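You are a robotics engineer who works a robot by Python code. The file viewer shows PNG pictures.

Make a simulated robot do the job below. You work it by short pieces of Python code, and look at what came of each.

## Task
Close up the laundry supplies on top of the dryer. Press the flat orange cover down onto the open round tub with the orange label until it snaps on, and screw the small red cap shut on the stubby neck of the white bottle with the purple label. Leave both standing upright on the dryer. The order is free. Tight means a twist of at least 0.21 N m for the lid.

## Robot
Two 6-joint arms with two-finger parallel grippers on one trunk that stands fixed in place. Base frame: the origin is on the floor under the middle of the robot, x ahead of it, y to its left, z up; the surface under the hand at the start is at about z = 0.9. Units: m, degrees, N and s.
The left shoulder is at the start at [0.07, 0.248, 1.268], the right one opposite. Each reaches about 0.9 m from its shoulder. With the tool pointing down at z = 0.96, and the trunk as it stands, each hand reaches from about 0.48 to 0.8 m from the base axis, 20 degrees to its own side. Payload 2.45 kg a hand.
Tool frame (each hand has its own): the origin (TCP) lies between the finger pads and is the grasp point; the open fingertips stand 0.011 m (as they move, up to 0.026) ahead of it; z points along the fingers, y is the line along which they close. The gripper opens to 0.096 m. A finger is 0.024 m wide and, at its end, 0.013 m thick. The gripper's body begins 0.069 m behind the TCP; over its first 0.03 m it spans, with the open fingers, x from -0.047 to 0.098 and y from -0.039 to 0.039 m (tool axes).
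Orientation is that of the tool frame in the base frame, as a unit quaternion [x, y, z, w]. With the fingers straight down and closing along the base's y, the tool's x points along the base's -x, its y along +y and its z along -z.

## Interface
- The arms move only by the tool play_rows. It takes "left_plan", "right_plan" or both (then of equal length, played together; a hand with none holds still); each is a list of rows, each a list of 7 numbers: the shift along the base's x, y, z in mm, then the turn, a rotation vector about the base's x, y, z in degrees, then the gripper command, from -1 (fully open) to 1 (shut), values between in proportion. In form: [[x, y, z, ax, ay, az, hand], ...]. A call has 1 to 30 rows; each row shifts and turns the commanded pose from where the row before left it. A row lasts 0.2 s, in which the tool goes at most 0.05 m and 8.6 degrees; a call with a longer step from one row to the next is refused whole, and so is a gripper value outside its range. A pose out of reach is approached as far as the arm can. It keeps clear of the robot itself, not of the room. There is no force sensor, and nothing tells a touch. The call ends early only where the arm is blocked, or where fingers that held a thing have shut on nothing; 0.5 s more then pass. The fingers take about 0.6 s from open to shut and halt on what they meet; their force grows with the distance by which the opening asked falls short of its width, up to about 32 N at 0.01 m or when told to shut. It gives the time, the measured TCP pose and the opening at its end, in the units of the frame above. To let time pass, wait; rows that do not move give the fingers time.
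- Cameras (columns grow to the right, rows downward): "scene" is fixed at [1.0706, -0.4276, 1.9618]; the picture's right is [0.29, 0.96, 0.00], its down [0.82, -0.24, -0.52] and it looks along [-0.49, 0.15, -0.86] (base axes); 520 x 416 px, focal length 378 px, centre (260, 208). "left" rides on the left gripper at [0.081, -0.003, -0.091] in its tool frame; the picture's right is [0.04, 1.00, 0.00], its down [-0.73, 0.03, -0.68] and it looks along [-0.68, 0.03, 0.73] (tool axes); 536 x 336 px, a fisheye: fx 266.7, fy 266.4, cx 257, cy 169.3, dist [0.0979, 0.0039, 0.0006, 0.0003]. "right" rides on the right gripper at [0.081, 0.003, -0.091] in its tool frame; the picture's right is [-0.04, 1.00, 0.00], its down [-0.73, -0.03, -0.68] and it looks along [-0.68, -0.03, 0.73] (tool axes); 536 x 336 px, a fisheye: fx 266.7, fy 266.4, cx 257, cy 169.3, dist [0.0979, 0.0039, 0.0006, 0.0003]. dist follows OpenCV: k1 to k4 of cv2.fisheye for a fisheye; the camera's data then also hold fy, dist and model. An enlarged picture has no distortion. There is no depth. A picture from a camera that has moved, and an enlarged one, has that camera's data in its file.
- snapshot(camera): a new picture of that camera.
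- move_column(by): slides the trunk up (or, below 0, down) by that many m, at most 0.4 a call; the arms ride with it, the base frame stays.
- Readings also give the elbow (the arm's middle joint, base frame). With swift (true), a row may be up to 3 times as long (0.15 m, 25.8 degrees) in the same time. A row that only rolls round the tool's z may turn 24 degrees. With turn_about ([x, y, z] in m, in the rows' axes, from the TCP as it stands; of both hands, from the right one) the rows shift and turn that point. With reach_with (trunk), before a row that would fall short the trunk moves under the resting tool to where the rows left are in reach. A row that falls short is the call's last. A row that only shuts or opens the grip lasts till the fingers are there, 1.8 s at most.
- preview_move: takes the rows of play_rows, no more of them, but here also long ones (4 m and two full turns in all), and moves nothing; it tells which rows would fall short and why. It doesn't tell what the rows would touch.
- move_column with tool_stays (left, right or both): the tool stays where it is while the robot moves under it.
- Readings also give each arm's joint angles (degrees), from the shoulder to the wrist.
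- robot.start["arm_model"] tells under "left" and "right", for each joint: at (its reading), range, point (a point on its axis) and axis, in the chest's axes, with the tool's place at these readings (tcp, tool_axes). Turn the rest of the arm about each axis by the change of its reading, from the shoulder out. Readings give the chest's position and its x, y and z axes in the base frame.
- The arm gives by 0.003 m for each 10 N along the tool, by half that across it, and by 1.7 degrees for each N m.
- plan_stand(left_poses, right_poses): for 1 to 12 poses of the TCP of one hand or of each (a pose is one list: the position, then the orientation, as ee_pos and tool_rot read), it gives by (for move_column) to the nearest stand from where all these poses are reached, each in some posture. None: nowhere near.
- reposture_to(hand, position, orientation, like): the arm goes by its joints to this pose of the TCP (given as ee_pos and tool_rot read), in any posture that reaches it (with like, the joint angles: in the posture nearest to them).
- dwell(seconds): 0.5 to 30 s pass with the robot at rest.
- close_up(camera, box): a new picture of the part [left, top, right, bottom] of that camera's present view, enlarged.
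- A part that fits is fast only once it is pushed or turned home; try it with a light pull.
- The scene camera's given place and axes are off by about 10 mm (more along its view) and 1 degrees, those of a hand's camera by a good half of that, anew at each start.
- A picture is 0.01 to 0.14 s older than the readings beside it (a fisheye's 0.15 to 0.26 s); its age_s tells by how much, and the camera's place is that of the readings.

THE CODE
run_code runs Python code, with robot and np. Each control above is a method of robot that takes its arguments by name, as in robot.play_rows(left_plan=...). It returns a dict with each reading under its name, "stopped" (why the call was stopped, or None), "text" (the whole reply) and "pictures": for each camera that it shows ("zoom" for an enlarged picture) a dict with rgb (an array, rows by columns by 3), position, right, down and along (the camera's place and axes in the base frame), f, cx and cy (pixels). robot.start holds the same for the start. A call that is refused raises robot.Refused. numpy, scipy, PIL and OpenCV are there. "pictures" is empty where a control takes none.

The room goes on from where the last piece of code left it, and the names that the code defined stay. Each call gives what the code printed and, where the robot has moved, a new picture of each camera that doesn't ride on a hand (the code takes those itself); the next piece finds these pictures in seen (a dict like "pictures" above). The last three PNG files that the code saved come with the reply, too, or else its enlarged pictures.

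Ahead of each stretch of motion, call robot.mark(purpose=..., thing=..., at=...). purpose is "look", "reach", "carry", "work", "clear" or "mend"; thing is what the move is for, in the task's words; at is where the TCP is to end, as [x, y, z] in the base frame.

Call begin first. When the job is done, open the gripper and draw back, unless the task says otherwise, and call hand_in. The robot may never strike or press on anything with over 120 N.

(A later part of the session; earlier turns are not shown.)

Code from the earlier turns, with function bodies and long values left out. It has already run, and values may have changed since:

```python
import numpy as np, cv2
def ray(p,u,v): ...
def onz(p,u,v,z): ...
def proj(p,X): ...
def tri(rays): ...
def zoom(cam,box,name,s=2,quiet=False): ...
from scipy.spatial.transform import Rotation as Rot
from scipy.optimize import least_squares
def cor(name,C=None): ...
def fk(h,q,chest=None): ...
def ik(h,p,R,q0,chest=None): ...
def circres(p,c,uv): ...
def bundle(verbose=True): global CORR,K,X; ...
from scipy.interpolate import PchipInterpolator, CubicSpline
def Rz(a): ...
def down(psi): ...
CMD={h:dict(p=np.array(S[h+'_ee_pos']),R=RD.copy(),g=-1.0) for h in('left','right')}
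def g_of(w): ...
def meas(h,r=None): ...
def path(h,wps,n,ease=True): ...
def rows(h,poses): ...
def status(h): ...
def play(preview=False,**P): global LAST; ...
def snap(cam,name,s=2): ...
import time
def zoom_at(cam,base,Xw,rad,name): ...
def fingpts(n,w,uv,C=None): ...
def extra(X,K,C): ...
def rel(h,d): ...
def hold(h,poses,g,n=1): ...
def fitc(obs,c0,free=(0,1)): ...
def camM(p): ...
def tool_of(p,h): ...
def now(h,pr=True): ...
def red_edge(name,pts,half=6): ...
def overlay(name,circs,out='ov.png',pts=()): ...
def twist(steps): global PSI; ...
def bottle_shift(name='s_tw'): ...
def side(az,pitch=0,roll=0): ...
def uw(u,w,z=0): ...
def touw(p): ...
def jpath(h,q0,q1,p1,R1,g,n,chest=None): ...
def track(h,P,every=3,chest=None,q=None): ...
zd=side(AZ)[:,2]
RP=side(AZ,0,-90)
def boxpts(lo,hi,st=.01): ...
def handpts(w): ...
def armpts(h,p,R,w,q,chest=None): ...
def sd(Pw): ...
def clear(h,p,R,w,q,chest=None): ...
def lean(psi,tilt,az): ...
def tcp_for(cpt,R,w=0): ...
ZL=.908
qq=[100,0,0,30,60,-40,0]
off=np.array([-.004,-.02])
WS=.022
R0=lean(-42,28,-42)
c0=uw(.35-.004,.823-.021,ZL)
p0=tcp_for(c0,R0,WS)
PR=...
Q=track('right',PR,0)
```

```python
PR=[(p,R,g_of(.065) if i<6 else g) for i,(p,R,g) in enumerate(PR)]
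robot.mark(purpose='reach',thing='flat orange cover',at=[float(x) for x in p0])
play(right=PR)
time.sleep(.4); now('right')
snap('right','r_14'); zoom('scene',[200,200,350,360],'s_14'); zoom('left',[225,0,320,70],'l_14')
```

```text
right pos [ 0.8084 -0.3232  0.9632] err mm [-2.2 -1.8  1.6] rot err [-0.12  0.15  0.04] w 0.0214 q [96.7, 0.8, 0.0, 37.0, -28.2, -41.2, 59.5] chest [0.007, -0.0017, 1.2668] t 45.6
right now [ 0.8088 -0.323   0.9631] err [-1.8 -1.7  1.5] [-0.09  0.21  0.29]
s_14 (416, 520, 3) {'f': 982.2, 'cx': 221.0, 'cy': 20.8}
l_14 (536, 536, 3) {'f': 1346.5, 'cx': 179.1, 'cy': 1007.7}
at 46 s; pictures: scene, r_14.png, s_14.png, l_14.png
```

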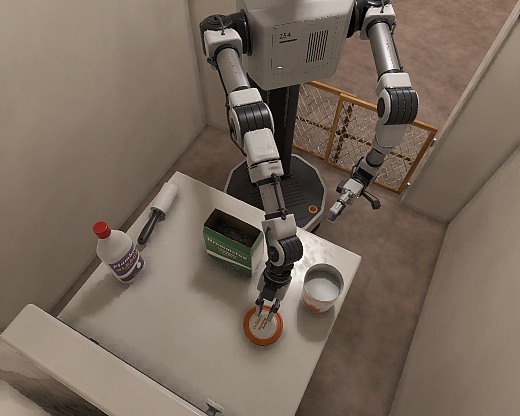

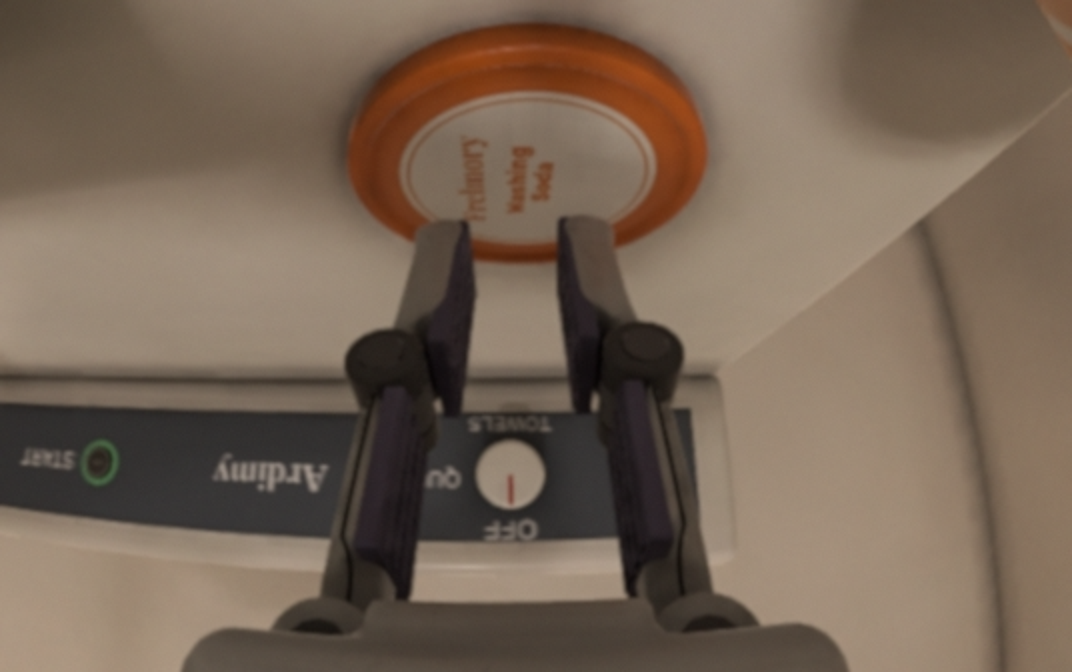

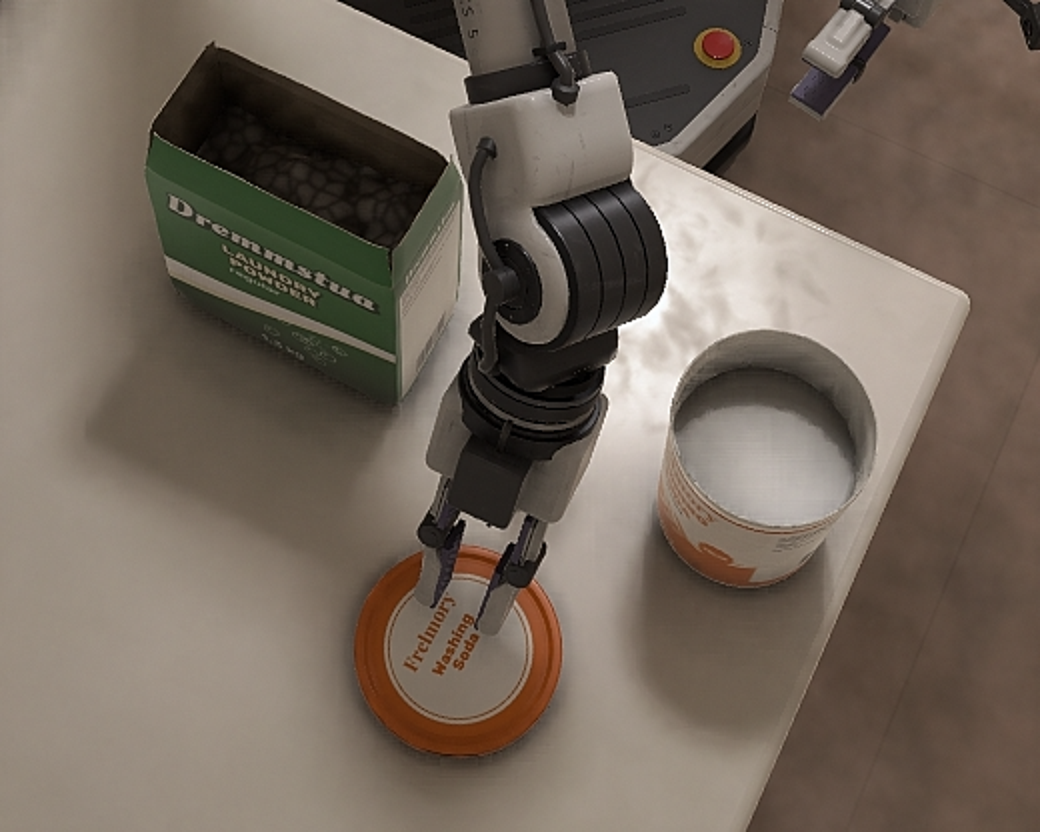

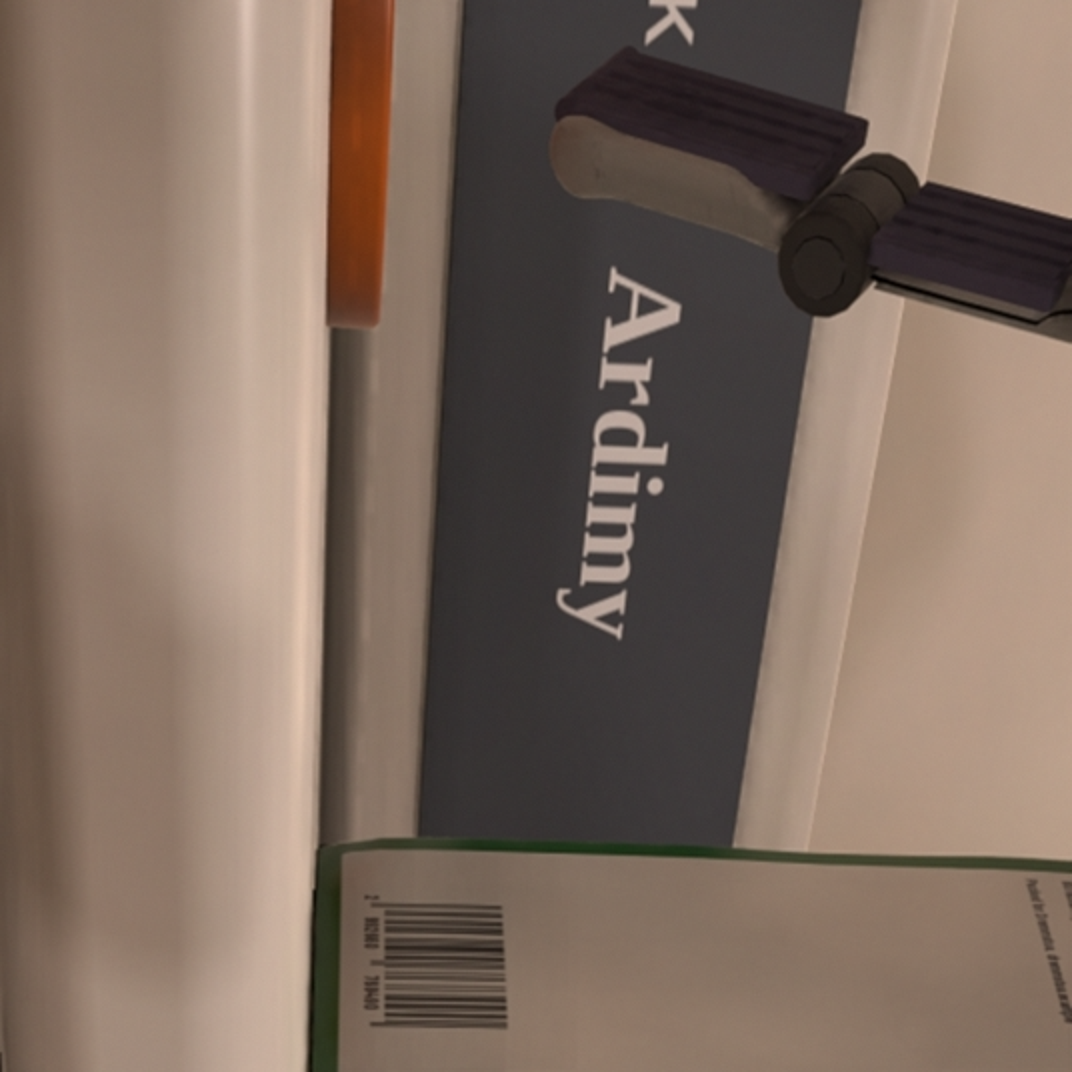

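```python
def atrange(name,u,v,xy):
    o,d=ray(cor(name),u/2,v/2); t=((np.array(xy[:2])-o[:2])@d[:2])/(d[:2]@d[:2]); return o+t*d
ft=atrange('l_14',550,150,uw(.328,.80)); lt_=atrange('l_14',389,120,uw(.335,.77)); lb_=atrange('l_14',330,120,uw(.335,.77))
print(ft,lt_,lb_,cor('l_14')['position']); gap=ft[2]-lt_[2]; print('gap',gap)
dz=np.clip(gap,.024,.028)+.003
play(right=path('right',[(rel('right',[.001,.0015,-dz]),None,None)],4))
time.sleep(.4); now('right')
zoom('left',[225,0,320,70],'l_15'); snap('right','r_15');
```

```text
[ 0.79494792 -0.33509235  0.93451472] [ 0.78379705 -0.30634757  0.90870857] [ 0.78356773 -0.30646576  0.90004033] [0.56424964 0.12503235 0.90278367]
gap 0.025806154222868583
right pos [ 0.8094 -0.3208  0.9388] err mm [-2.2 -0.9  6. ] rot err [-0.12 -0.09  0.19] w 0.0214 q [91.9, 0.6, 0.0, 31.3, -27.8, -42.0, 59.2] chest [0.0048, -0.001, 1.2691] t 46.7
right now [ 0.8105 -0.3203  0.9384] err [-1.1 -0.5  5.6] [-0.19 -0.09  0.27]
l_15 (536, 536, 3) {'f': 1346.5, 'cx': 179.1, 'cy': 1007.7}
at 47 s; pictures: scene, l_15.png, r_15.png
```

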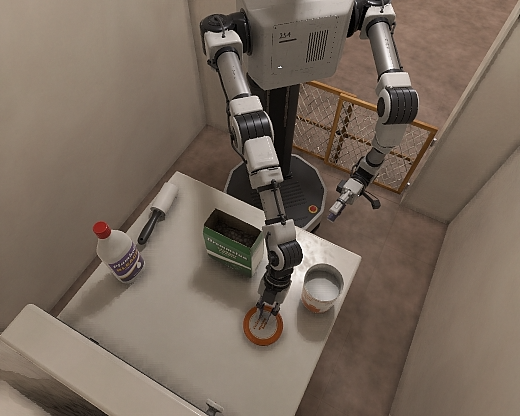

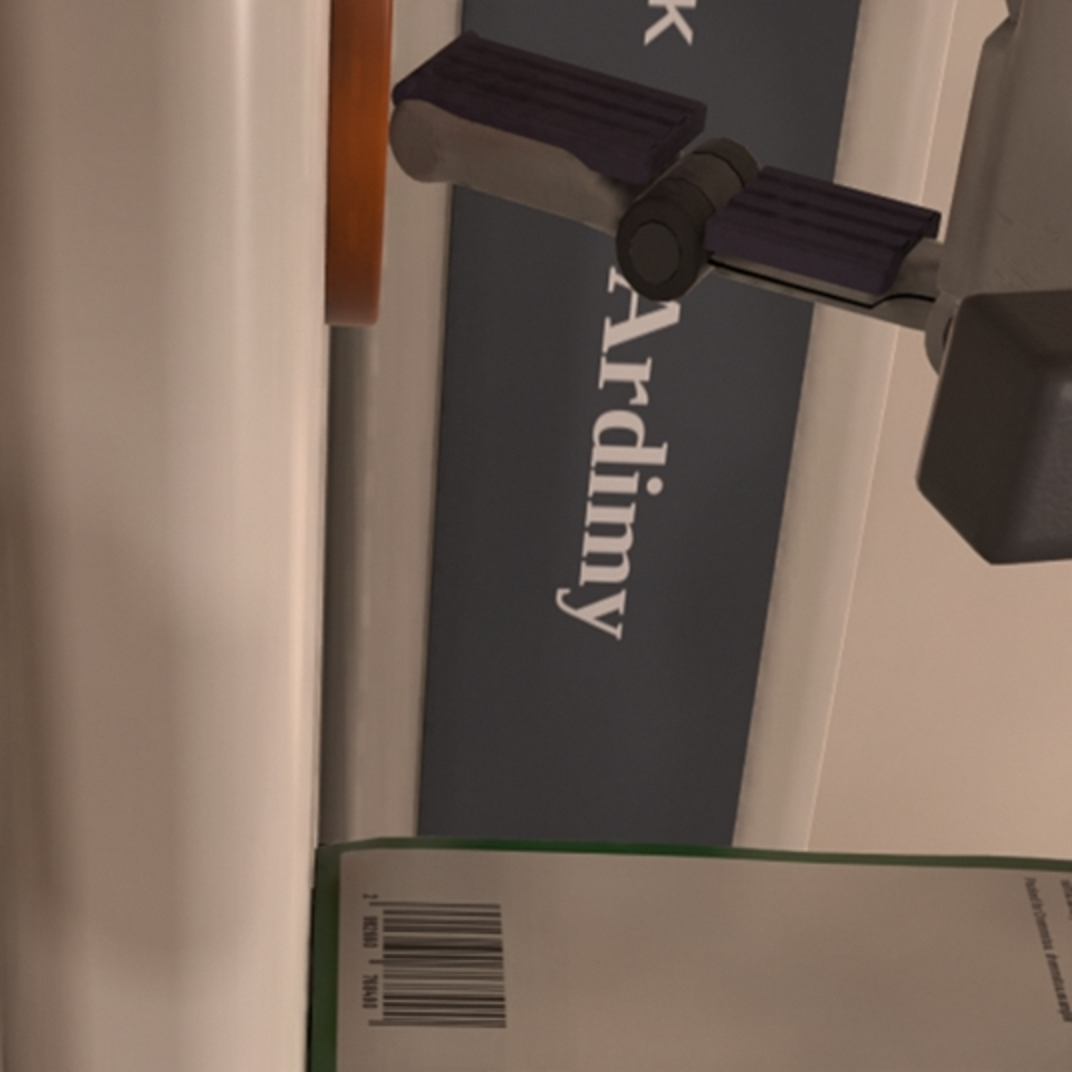

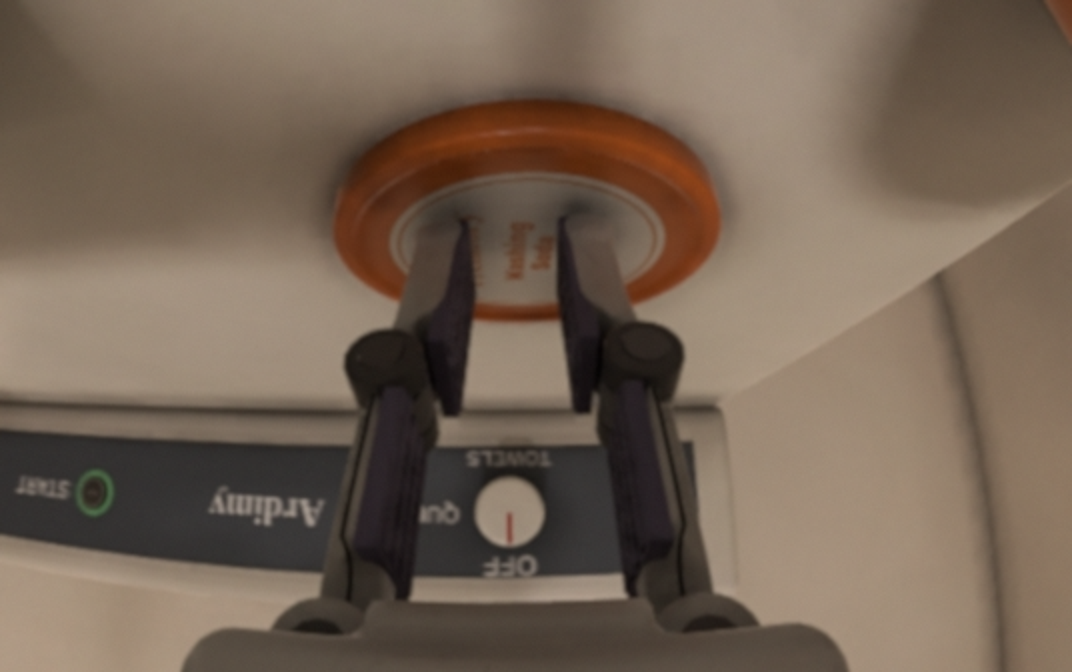

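```python
cc=CMD['right']['p']-tcp_for([0,0,0],R0,WS); COFF=cc-uw(.3502,.823,0); COFF[2]+=.0005; print(COFF)
def slide(stations,n):
    A=np.array(stations,float); s=np.r_[0,np.cumsum(np.linalg.norm(np.diff(A[:,:2],axis=0),axis=1))]; f=PchipInterpolator(s/s[-1],A)
    k=np.arange(n)+.5; v=np.minimum(1,np.minimum(k,n-k)/2); o=[]
    for t in np.cumsum(v)/v.sum():
        u,w,ti,az=f(min(t,1)); R=lean(az,ti,az); o.append((tcp_for(uw(u,w)+COFF,R,WS),R,g_of(WS)))
    return o
PR=slide([(.3502,.823,28,-42),(.337,.79,23,-42),(.331,.755,17,-42)],7)
Q=track('right',PR,0)
for (p,R,g),q in zip(PR,Q): print(p.round(3),q.round(),clear('right',p,R,WS,q))
robot.mark(purpose='work',thing='flat orange cover',at=[0.615,-0.115,0.935])
play(right=PR)
time.sleep(.4); now('right')
snap('right','r_16'); zoom('scene',[200,200,350,360],'s_16'); snap('left','l_16');
```

```text
[-0.01681909  0.01337939  0.90469385]
[ 0.808 -0.319  0.933] [ 91.   1.   0.  31. -27. -42.  59.] {'box': (30, 'fore'), 'tub': (23, 'body'), 'bottle': (321, 'fore')}
[ 0.799 -0.316  0.933] [ 94.   1.   0.  37. -27. -40.  60.] {'box': (31, 'fore'), 'tub': (25, 'body'), 'bottle': (322, 'fore')}
[ 0.786 -0.311  0.933] [ 96.   0.   0.  42. -26. -39.  59.] {'box': (30, 'wrist'), 'tub': (27, 'body'), 'bottle': (325, 'fore')}
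[ 0.775 -0.304  0.933] [ 98.   0.   0.  46. -24. -38.  58.] {'box': (28, 'wrist'), 'tub': (29, 'body'), 'bottle': (328, 'fore')}
[ 0.764 -0.297  0.933] [100.   0.   0.  48. -21. -38.  57.] {'box': (27, 'wrist'), 'tub': (30, 'body'), 'bottle': (331, 'fore')}
[ 0.756 -0.291  0.933] [100.   0.   0.  50. -19. -39.  56.] {'box': (27, 'wrist'), 'tub': (31, 'body'), 'bottle': (333, 'fore')}
[ 0.754 -0.289  0.933] [101.  -0.   0.  51. -18. -39.  55.] {'box': (27, 'wrist'), 'tub': (31, 'body'), 'bottle': (334, 'fore')}
right pos [ 0.752  -0.2908  0.9386] err mm [-2.  -1.8  5.5] rot err [-0.21 -0.15  0.17] w 0.0214 q [102.2, 0.1, 0.0, 52.6, -18.9, -37.8, 55.6] chest [0.0039, -0.0017, 1.2671] t 48.6
right now [ 0.7512 -0.29    0.9368] err [-2.8 -1.   3.7] [-0.21 -0.16  0.29]
s_16 (416, 520, 3) {'f': 982.2, 'cx': 221.0, 'cy': 20.8}
at 49 s; pictures: scene, r_16.png, s_16.png, l_16.png
```

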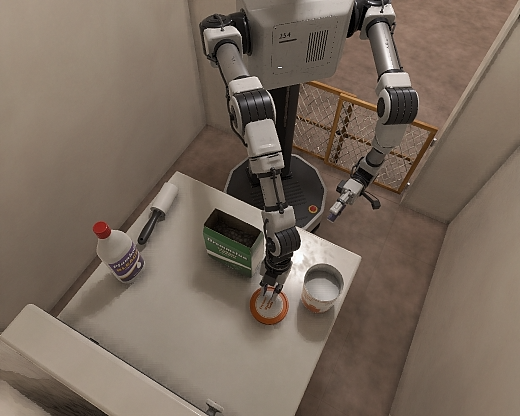

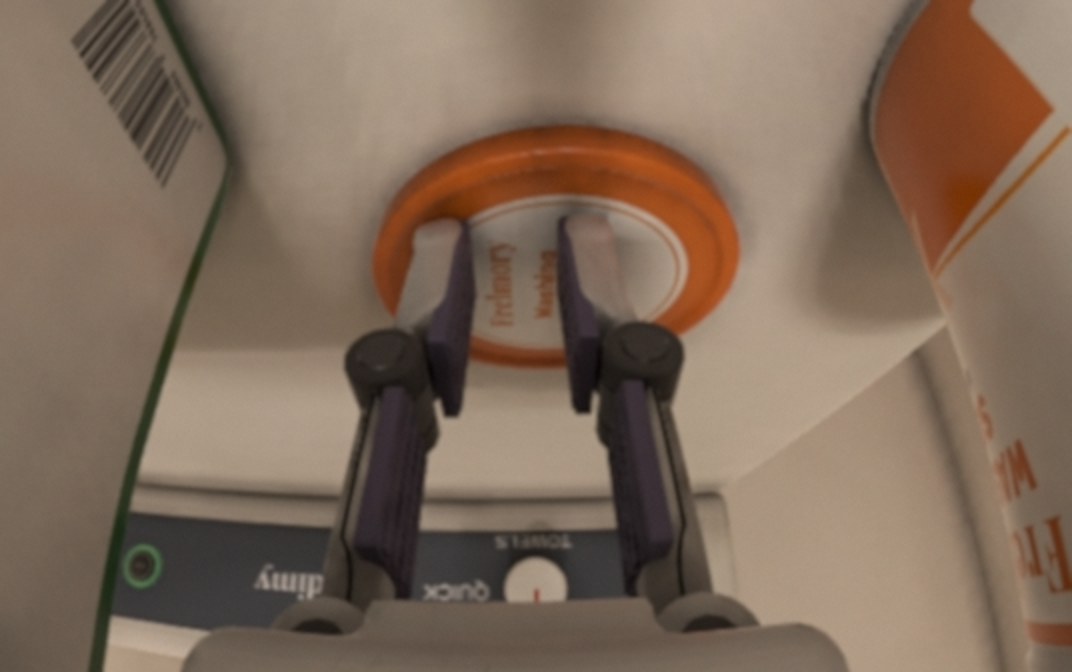

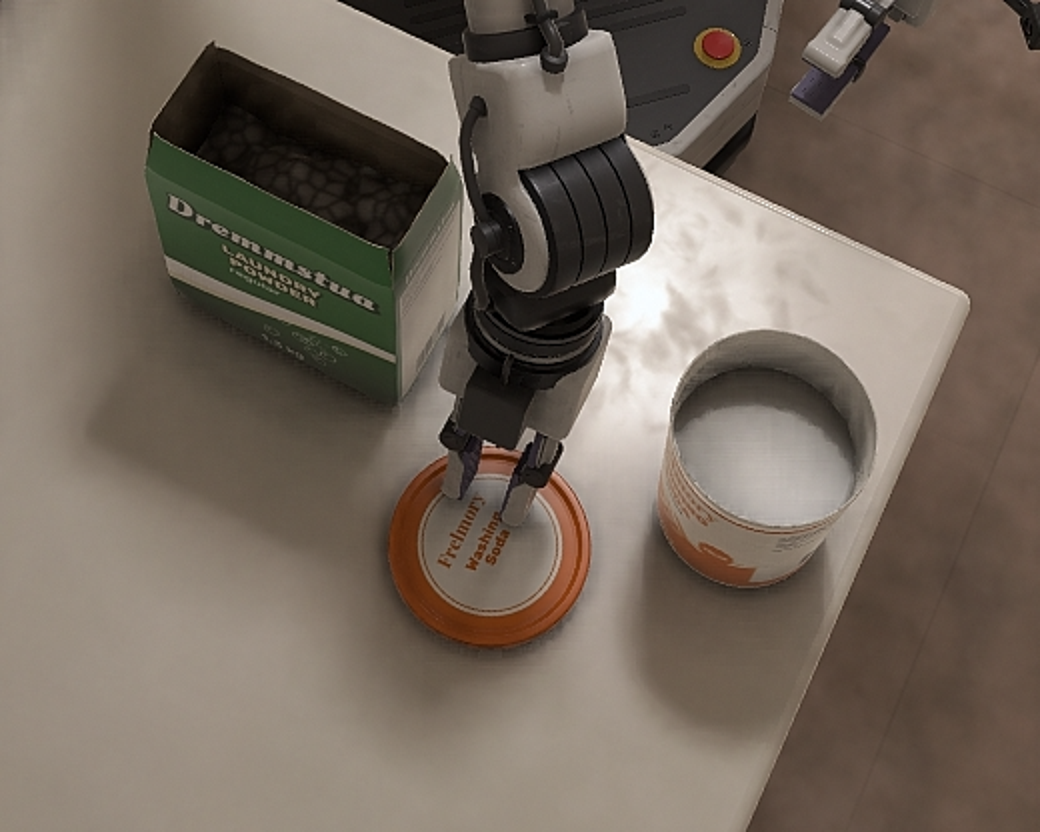

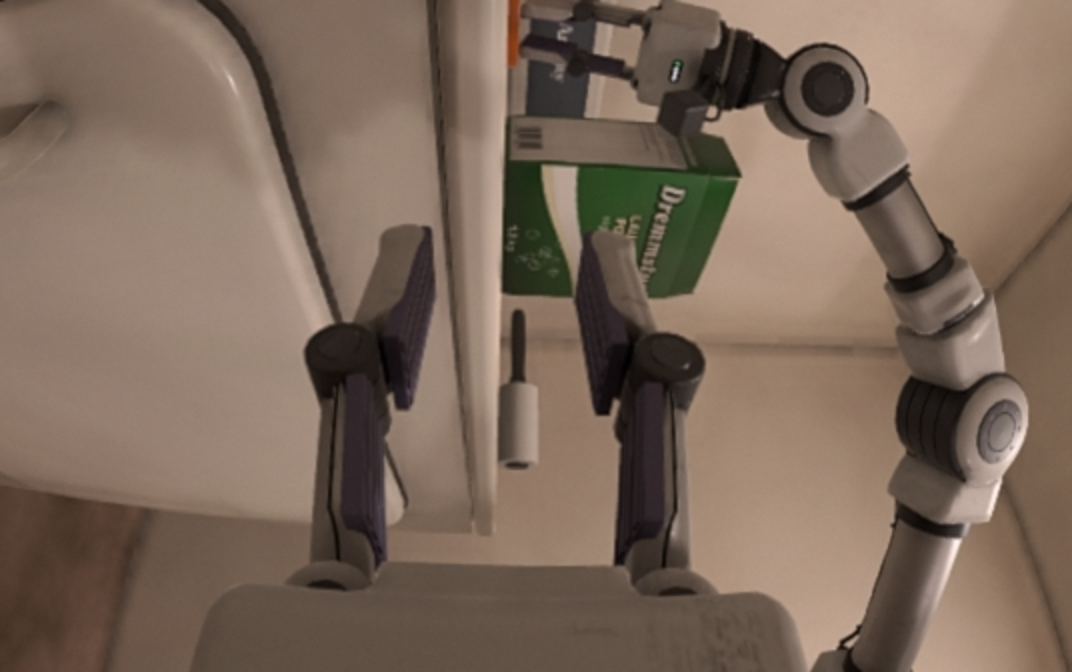

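```python
c,r=fitc([('s_16',[(388,548),(592,548),(490,646),(418,476),(418,619),(563,619)])],[.77,-.3,.907,.0547]); print(c,r,touw(c))
zoom('right',[175,50,380,200],'r_lid16')
print(touw(onz(cor('r_16'),228/2,165/2,.9)),touw(onz(cor('r_16'),870/2,120/2,.9)),touw(onz(cor('r_16'),373/2,268/2,.907)),touw(onz(cor('r_16'),739/2,248/2,.907)))
```

```text
[ 0.7821 -0.3024  0.907   0.0547] 0.51 [0.3392 0.7669]
r_lid16 (536, 536, 3) {'f': 636.8, 'cx': 210.3, 'cy': 387.2}
[0.2545 0.7203] [0.4083 0.7027] [0.286  0.7547] [0.3871 0.7442]
at 49 s; pictures: r_lid16.png
```

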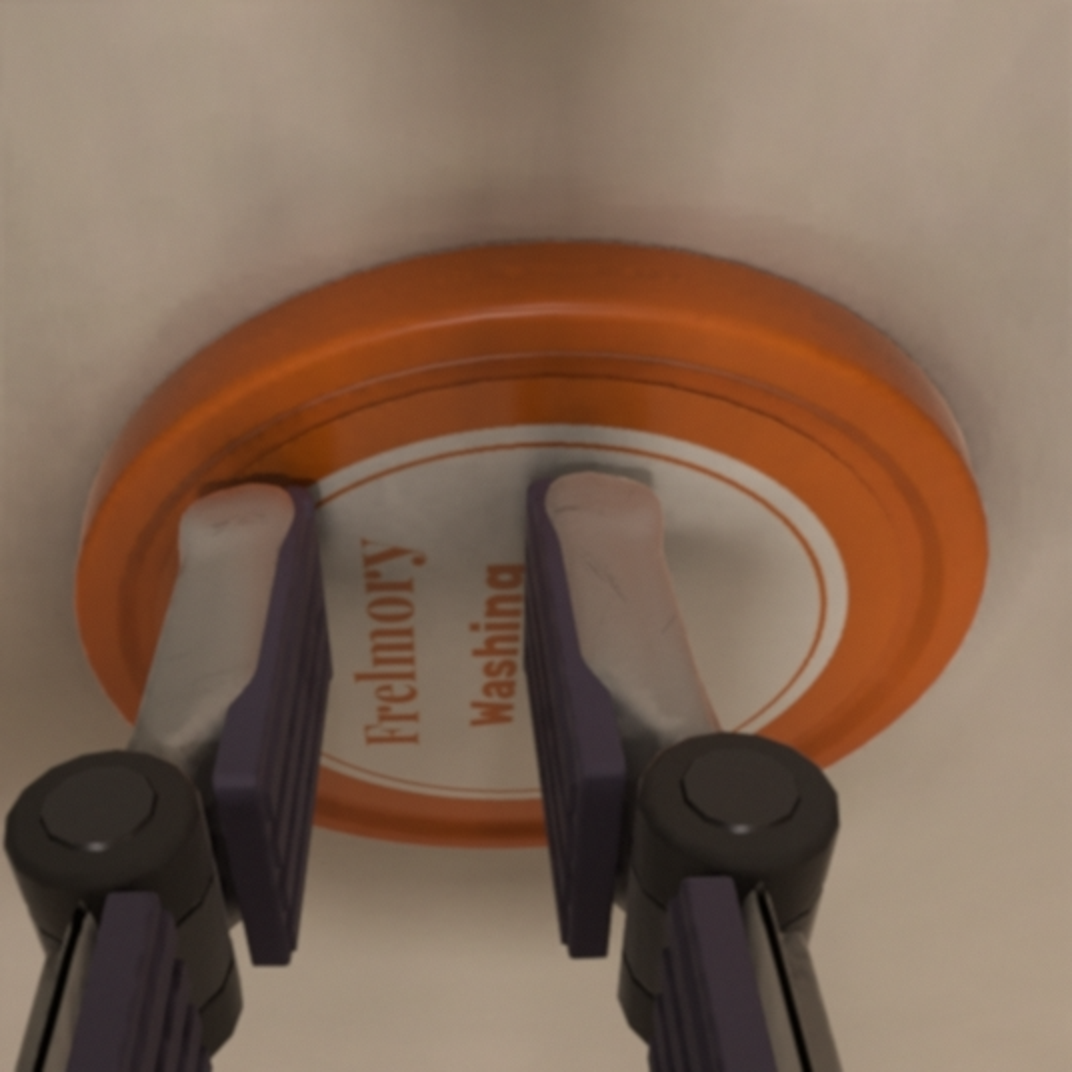

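```python
PR=slide([(.331,.755,17,-42),(.327,.725,13,-44),(.326,.69,10,-45)],9)
Q=track('right',PR,0); cl=[clear('right',p,R,WS,q) for (p,R,g),q in zip(PR,Q)]
print([(c['box'],c['tub']) for c in cl])
def lid_scene(name='s_l',box=[200,200,350,360],c0=None,z=.907):
    p=zoom('scene',box,name,quiet=True); im=p['rgb'].astype(int)
    m=((im[...,0]-im[...,2]>55)&(im[...,0]>1.5*im[...,1])).astype(np.uint8)
    v,u=np.nonzero(m); q=proj(cor(name),np.r_[c0[:2],z])[0]; k=np.hypot(u-q[0],v-q[1])<p['f']*.066/1.1
    h=cv2.convexHull(np.stack([u[k],v[k]],1).astype(np.int32))[:,0]+.5
    f=lambda x: circres(cor(name),[x[0],x[1],z,.0547],h*2)
    s=least_squares(f,c0[:2],loss='cauchy',f_scale=1,x_scale=.01); print('lid',s.x.round(4),touw(s.x),np.median(np.abs(s.fun)).round(2)); return s.x
if min(min(c['box'][0],c['tub'][0]) for c in cl)>15:
    play(right=PR); time.sleep(.4); now('right')
    lid_scene('s_17',c0=uw(.334,.703)); snap('right','r_17')
```

```text
[((27, 'wrist'), (32, 'body')), ((26, 'wrist'), (32, 'body')), ((26, 'wrist'), (33, 'body')), ((26, 'wrist'), (33, 'body')), ((26, 'wrist'), (33, 'body')), ((25, 'wrist'), (33, 'body')), ((25, 'wrist'), (34, 'body')), ((25, 'wrist'), (34, 'body')), ((25, 'wrist'), (34, 'body'))]
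right pos [ 0.7045 -0.2495  0.9356] err mm [-2.3 -0.3  3.2] rot err [-0.19  0.02 -0.11] w 0.0214 q [107.1, -2.7, 0.0, 63.8, -11.3, -36.8, 56.4] chest [0.0036, -0.0017, 1.2671] t 50.9
right now [ 0.7036 -0.2488  0.937 ] err [-3.2  0.3  4.6] [-0.17 -0.09  0.06]
lid [ 0.7388 -0.2639] [0.3358 0.709 ] 0.36
at 51 s; pictures: scene, s_17.png, r_17.png
```

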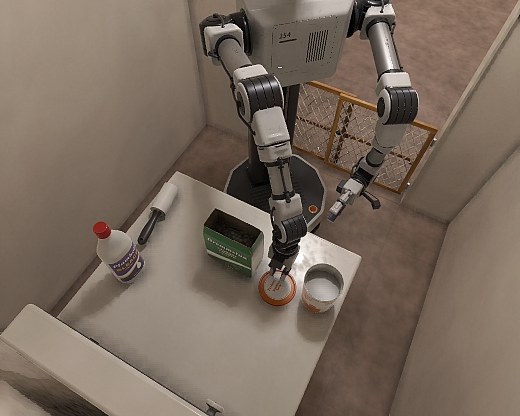

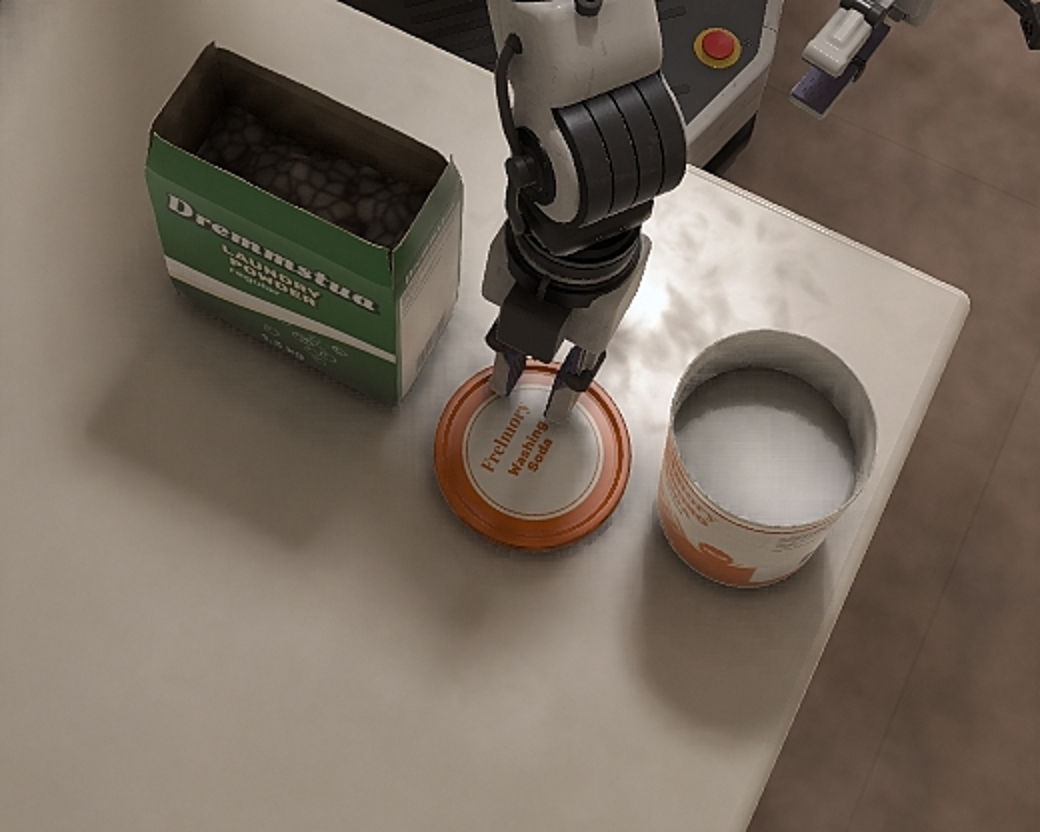

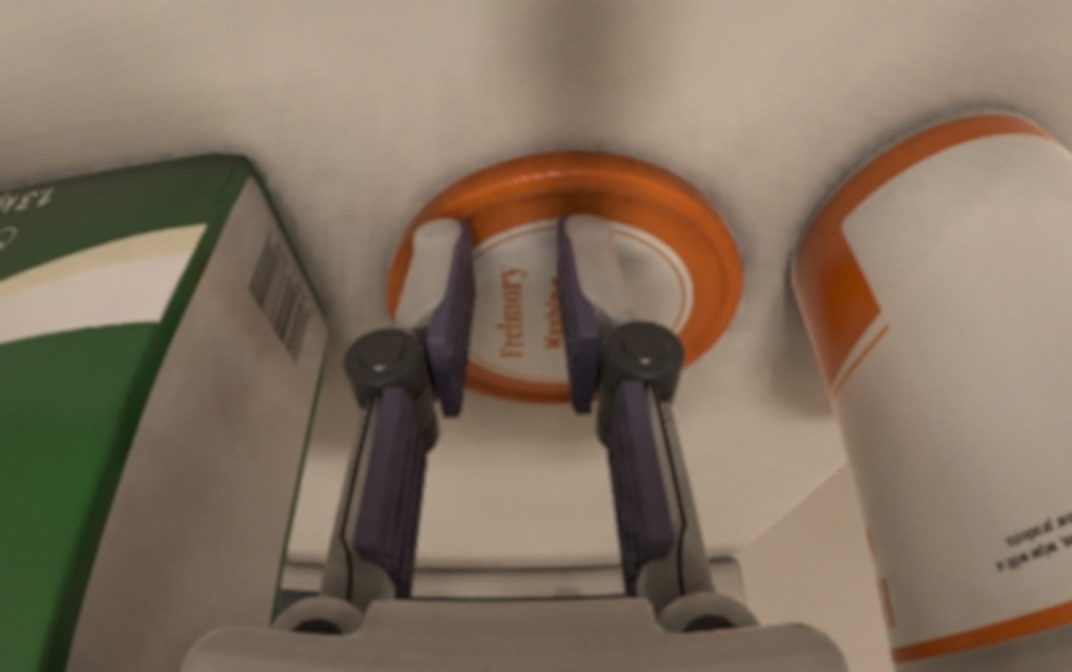

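```python
WP=.03
def cpath(st,n,w):
    """stations: contact edge u,w,z, tilt, az"""
    A=np.array(st,float); s=np.r_[0,np.cumsum(np.linalg.norm(np.diff(A[:,:3],axis=0)*[1,1,2],axis=1))]; f=PchipInterpolator(s/s[-1],A)
    k=np.arange(n)+.5; v=np.minimum(1,np.minimum(k,n-k)/2.5); o=[]
    for t in np.cumsum(v)/v.sum():
        u,ww,z,ti,az=f(min(t,1)); R=lean(az,ti,az); o.append((tcp_for(uw(u,ww,z),R,w),R,g_of(w)))
    return o
cc=CMD['right']['p']-tcp_for([0,0,0],CMD['right']['R'],WS); print(touw(cc),cc[2])
PR=cpath([(*touw(cc),cc[2],10,-45),(.325,.672,.919,10,-45),(.332,.72,.923,13,-45),(.337,.771,.917,17,-45),(.337,.773,.9018,17,-45)],11,WP)
Q=track('right',PR,0); cl=[clear('right',p,R,WP,q) for (p,R,g),q in zip(PR,Q)]
print([(c['box'],c['tub']) for c in cl],Q[-1].round())
play(preview=True,right=PR)
if min(min(c['box'][0],c['tub'][0]) for c in cl)>15:
    robot.mark(purpose='reach',thing='flat orange cover',at=[float(x) for x in PR[-1][0]])
    play(right=PR); time.sleep(.4); now('right')
    lid_scene('s_18',c0=uw(.336,.709)); snap('right','r_18')
```

```text
[0.3236 0.6686] 0.9046938457771315
[((27, 'wrist'), (34, 'body')), ((28, 'body'), (33, 'body')), ((29, 'body'), (32, 'body')), ((32, 'body'), (29, 'body')), ((35, 'body'), (26, 'body')), ((37, 'body'), (24, 'body')), ((40, 'body'), (26, 'body')), ((41, 'body'), (29, 'body')), ((35, 'fore'), (29, 'body')), ((29, 'fore'), (29, 'body')), ((27, 'fore'), (28, 'body'))] [ 90.   2.   0.  25. -15. -53.  51.]
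right max step 22.1 1.8
every row is in reach
right pos [ 0.7852 -0.311   0.9312] err mm [-2.4  0.   1. ] rot err [-0.02  0.06 -0.1 ] w 0.0296 q [91.5, 1.7, 0.0, 28.6, -15.1, -51.1, 51.7] chest [0.007, -0.0004, 1.267] t 53.9
right now [ 0.7867 -0.3112  0.9313] err [-1.  -0.1  1.1] [-0.22 -0.05  0.04]
lid [ 0.7385 -0.2639] [0.3356 0.7088] 0.25
at 54 s; pictures: scene, s_18.png, r_18.png
```

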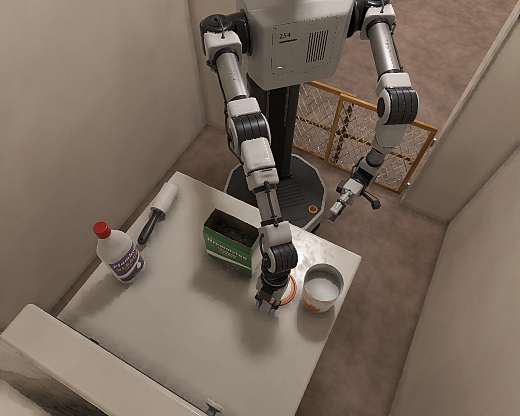

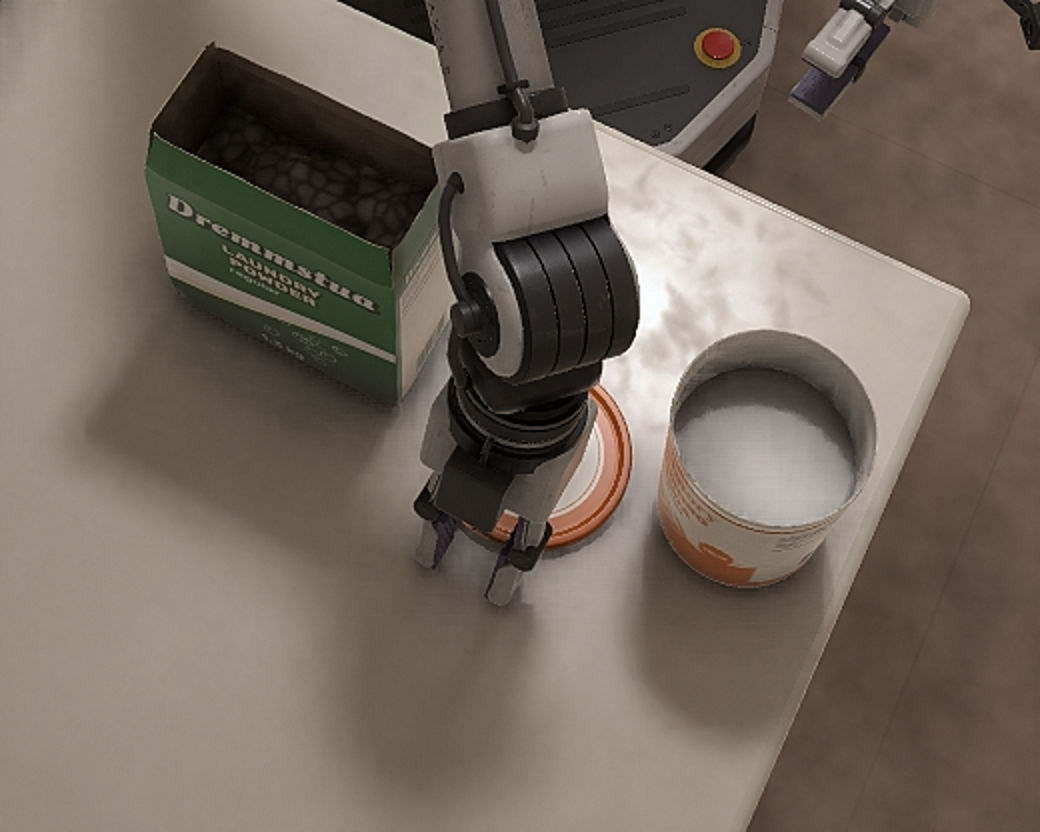

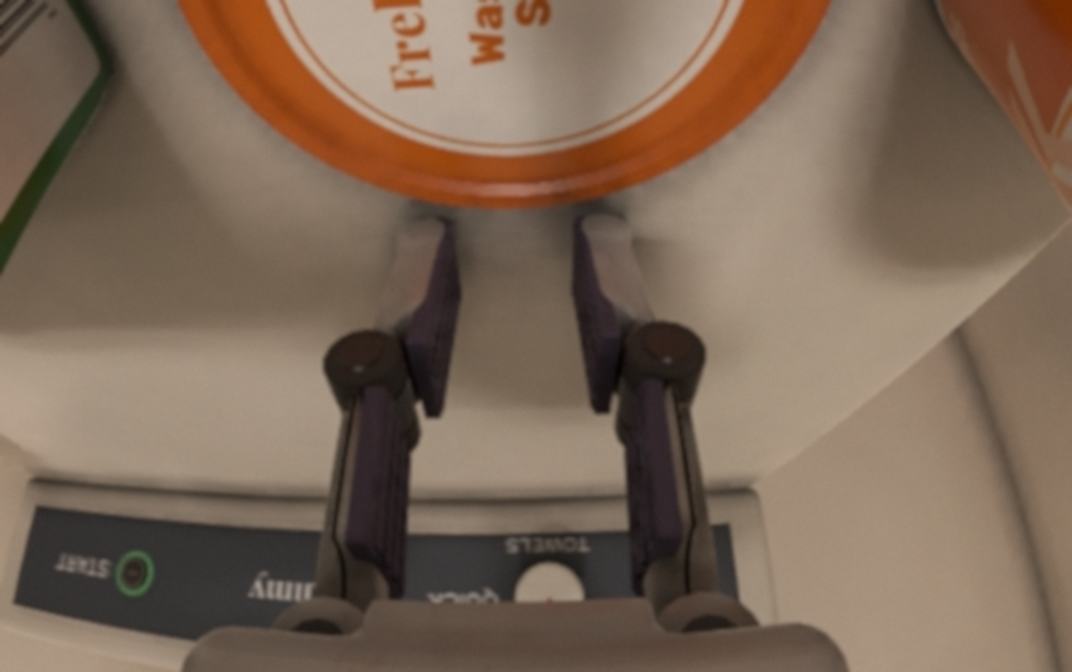

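```python
PR=cpath([(.337,.773,.9018,17,-45),(.333,.735,.9015,12,-45),(.335,.69,.9015,9,-45),(.345,.635,.9015,6,-47),(.356,.584,.9015,4,-50)],20,WP)
Q=track('right',PR,0); cl=[clear('right',p,R,WP,q) for (p,R,g),q in zip(PR,Q)]
m=min(min(c['box'][0],c['tub'][0]) for c in cl); print(m,Q[-1].round())
play(preview=True,right=PR)
if m>15:
    robot.mark(purpose='work',thing='flat orange cover',at=[float(x) for x in PR[-1][0]])
    play(right=PR); time.sleep(.4); now('right')
    LC=lid_scene('s_19',box=[240,190,360,300],c0=uw(.355,.53)); snap('right','r_19'); snap('left','l_19')
```

```text
14 [108. -10.   0.  67.  -1. -38.  60.]
right max step 10.7 1.5
every row is in reach
at 54 s; pictures: scene
```

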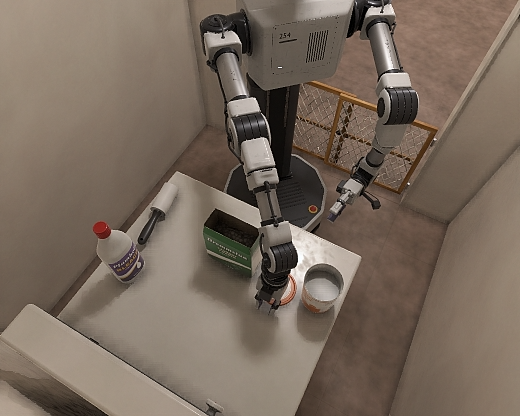

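```python
PR=cpath([(.337,.773,.9018,17,-45),(.332,.735,.9015,12,-45),(.331,.69,.9015,10,-45),(.336,.64,.9015,8,-45),(.347,.584,.9015,6,-47)],20,WP)
Q=track('right',PR,0); cl=[clear('right',p,R,WP,q) for (p,R,g),q in zip(PR,Q)]
m=min(min(c['box'][0],c['tub'][0]) for c in cl); print(m,Q[-1].round())
print(ik('left',uw(.345,.53,.904)-zd*.07,RP,[96,-20,0,79,145,-78,100]))
if m>15:
    robot.mark(purpose='work',thing='flat orange cover',at=[float(x) for x in PR[-1][0]])
    play(right=PR); time.sleep(.4); now('right')
    LC=lid_scene('s_19',box=[240,190,360,300],c0=uw(.346,.53)); snap('right','r_19'); snap('left','l_19')
```

```text
22 [109. -10.   0.  71.  -3. -35.  59.]
(array([ 86.3707927 , -20.49965224,   0.        ,  84.95873602,
       145.44594752, -87.9289015 ,  89.88443038]), np.float64(3.555524629586211e-12))
right pos [ 0.6622 -0.1735  0.929 ] err mm [-2.4  0.8  0.4] rot err [-0.03  0.26  0.02] w 0.0296 q [109.9, -10.3, 0.0, 71.7, -2.9, -34.5, 59.0] chest [0.0072, 0.0009, 1.2662] t 58.9
right now [ 0.6618 -0.174   0.9276] err [-2.8  0.4 -1. ] [-0.16  0.17  0.07]
lid [ 0.6159 -0.1298] [0.3438 0.5273] 0.61
at 59 s; pictures: scene, s_19.png, r_19.png, l_19.png
```

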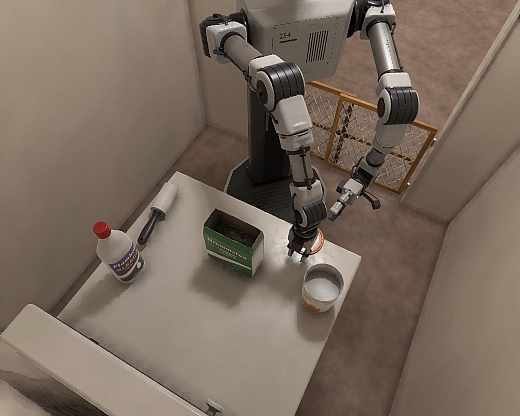

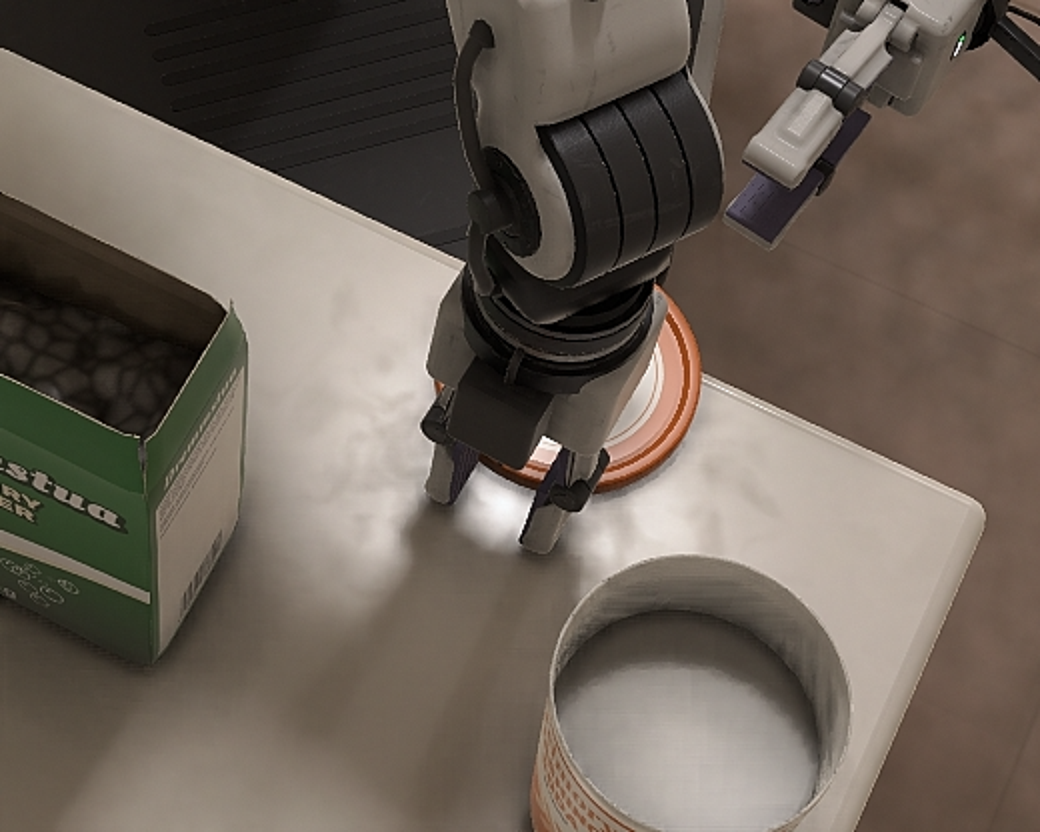

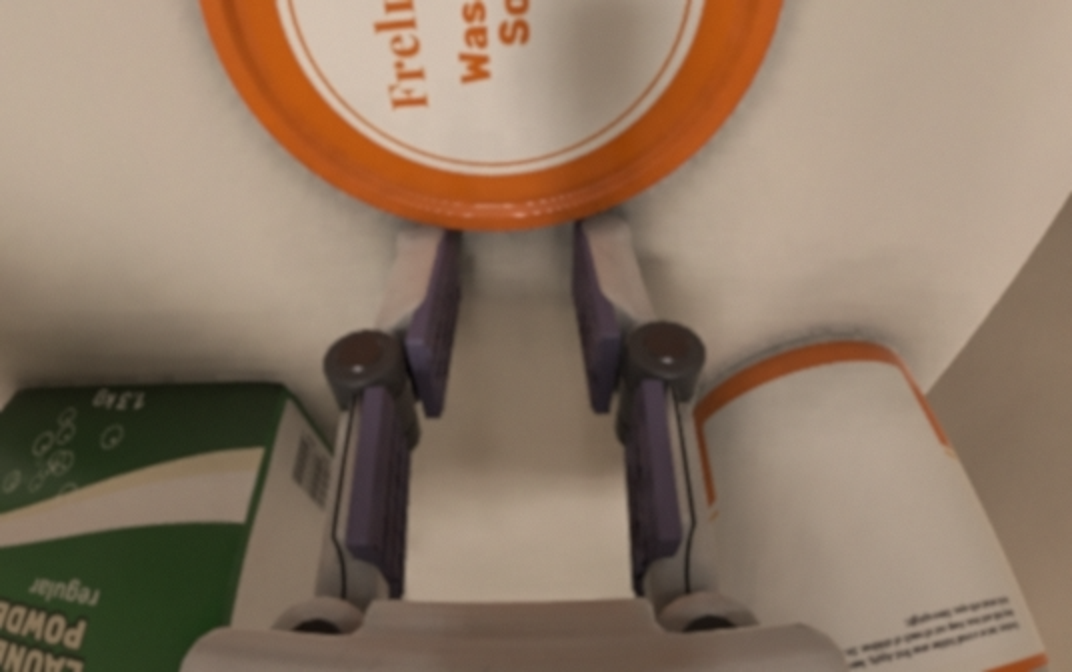

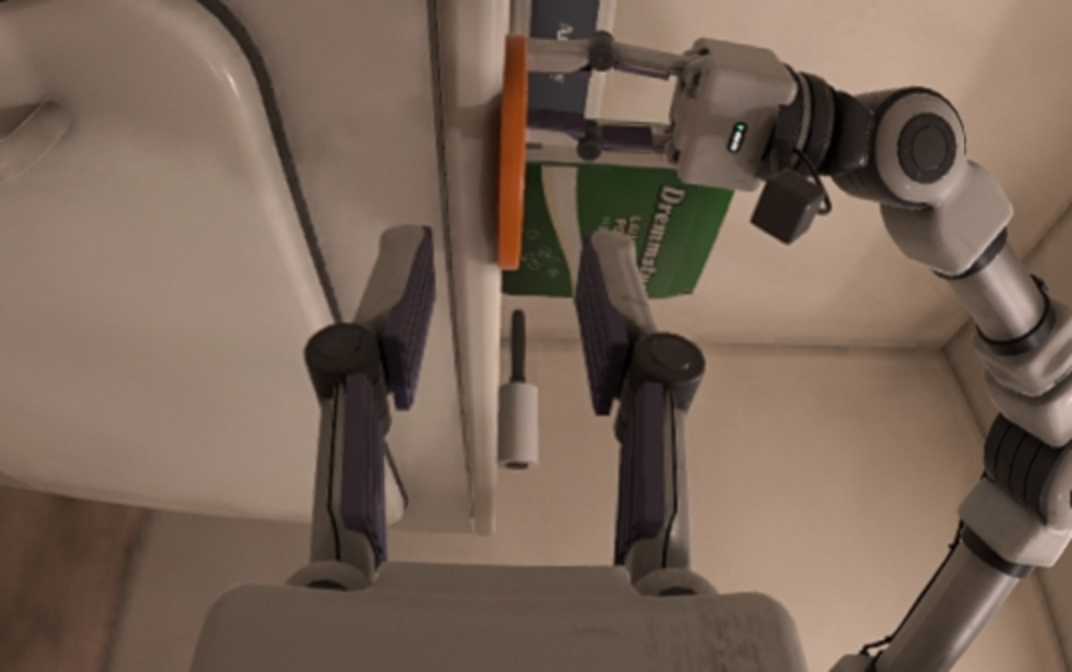

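```python
tg=np.r_[LC,.9045]-zd*.0727
a,_=now('left')
PL=path('left',[(rel('left',tg-a)-zd*.02,None,g_of(.03)),(rel('left',tg-a),None,None)],7)
play(preview=True,left=PL)
robot.mark(purpose='reach',thing='flat orange cover',at=[float(x) for x in tg])
play(left=PL); time.sleep(.4); a,_=now('left'); print(tg)
zoom('left',[175,0,345,190],'l_20'); lid_scene('s_20',box=[270,200,350,270],c0=LC)
```

```text
left now [ 0.5485 -0.0024  0.9028] err [-2.7 -0.5  0.3] [ 0.16 -0.29 -0.1 ]
left max step 18.1 0.0
every row is in reach
left pos [ 0.5752 -0.0713  0.9048] err mm [-1.8 -1.6  0.6] rot err [ 0.17 -0.28 -0.1 ] w 0.0298 q [86.8, -20.3, 0.0, 86.1, 145.1, -88.8, 89.2] chest [0.0071, 0.0005, 1.2662] t 60.6
left now [ 0.5736 -0.0706  0.905 ] err [-3.4 -0.9  0.8] [ 0.13 -0.31 -0.15]
[ 0.57424276 -0.07022949  0.9045    ]
l_20 (536, 536, 3) {'f': 666.9, 'cx': 258.8, 'cy': 482.5}
lid [ 0.616 -0.13 ] [0.3437 0.5275] 0.58
at 61 s; pictures: scene, l_20.png, s_20.png
```

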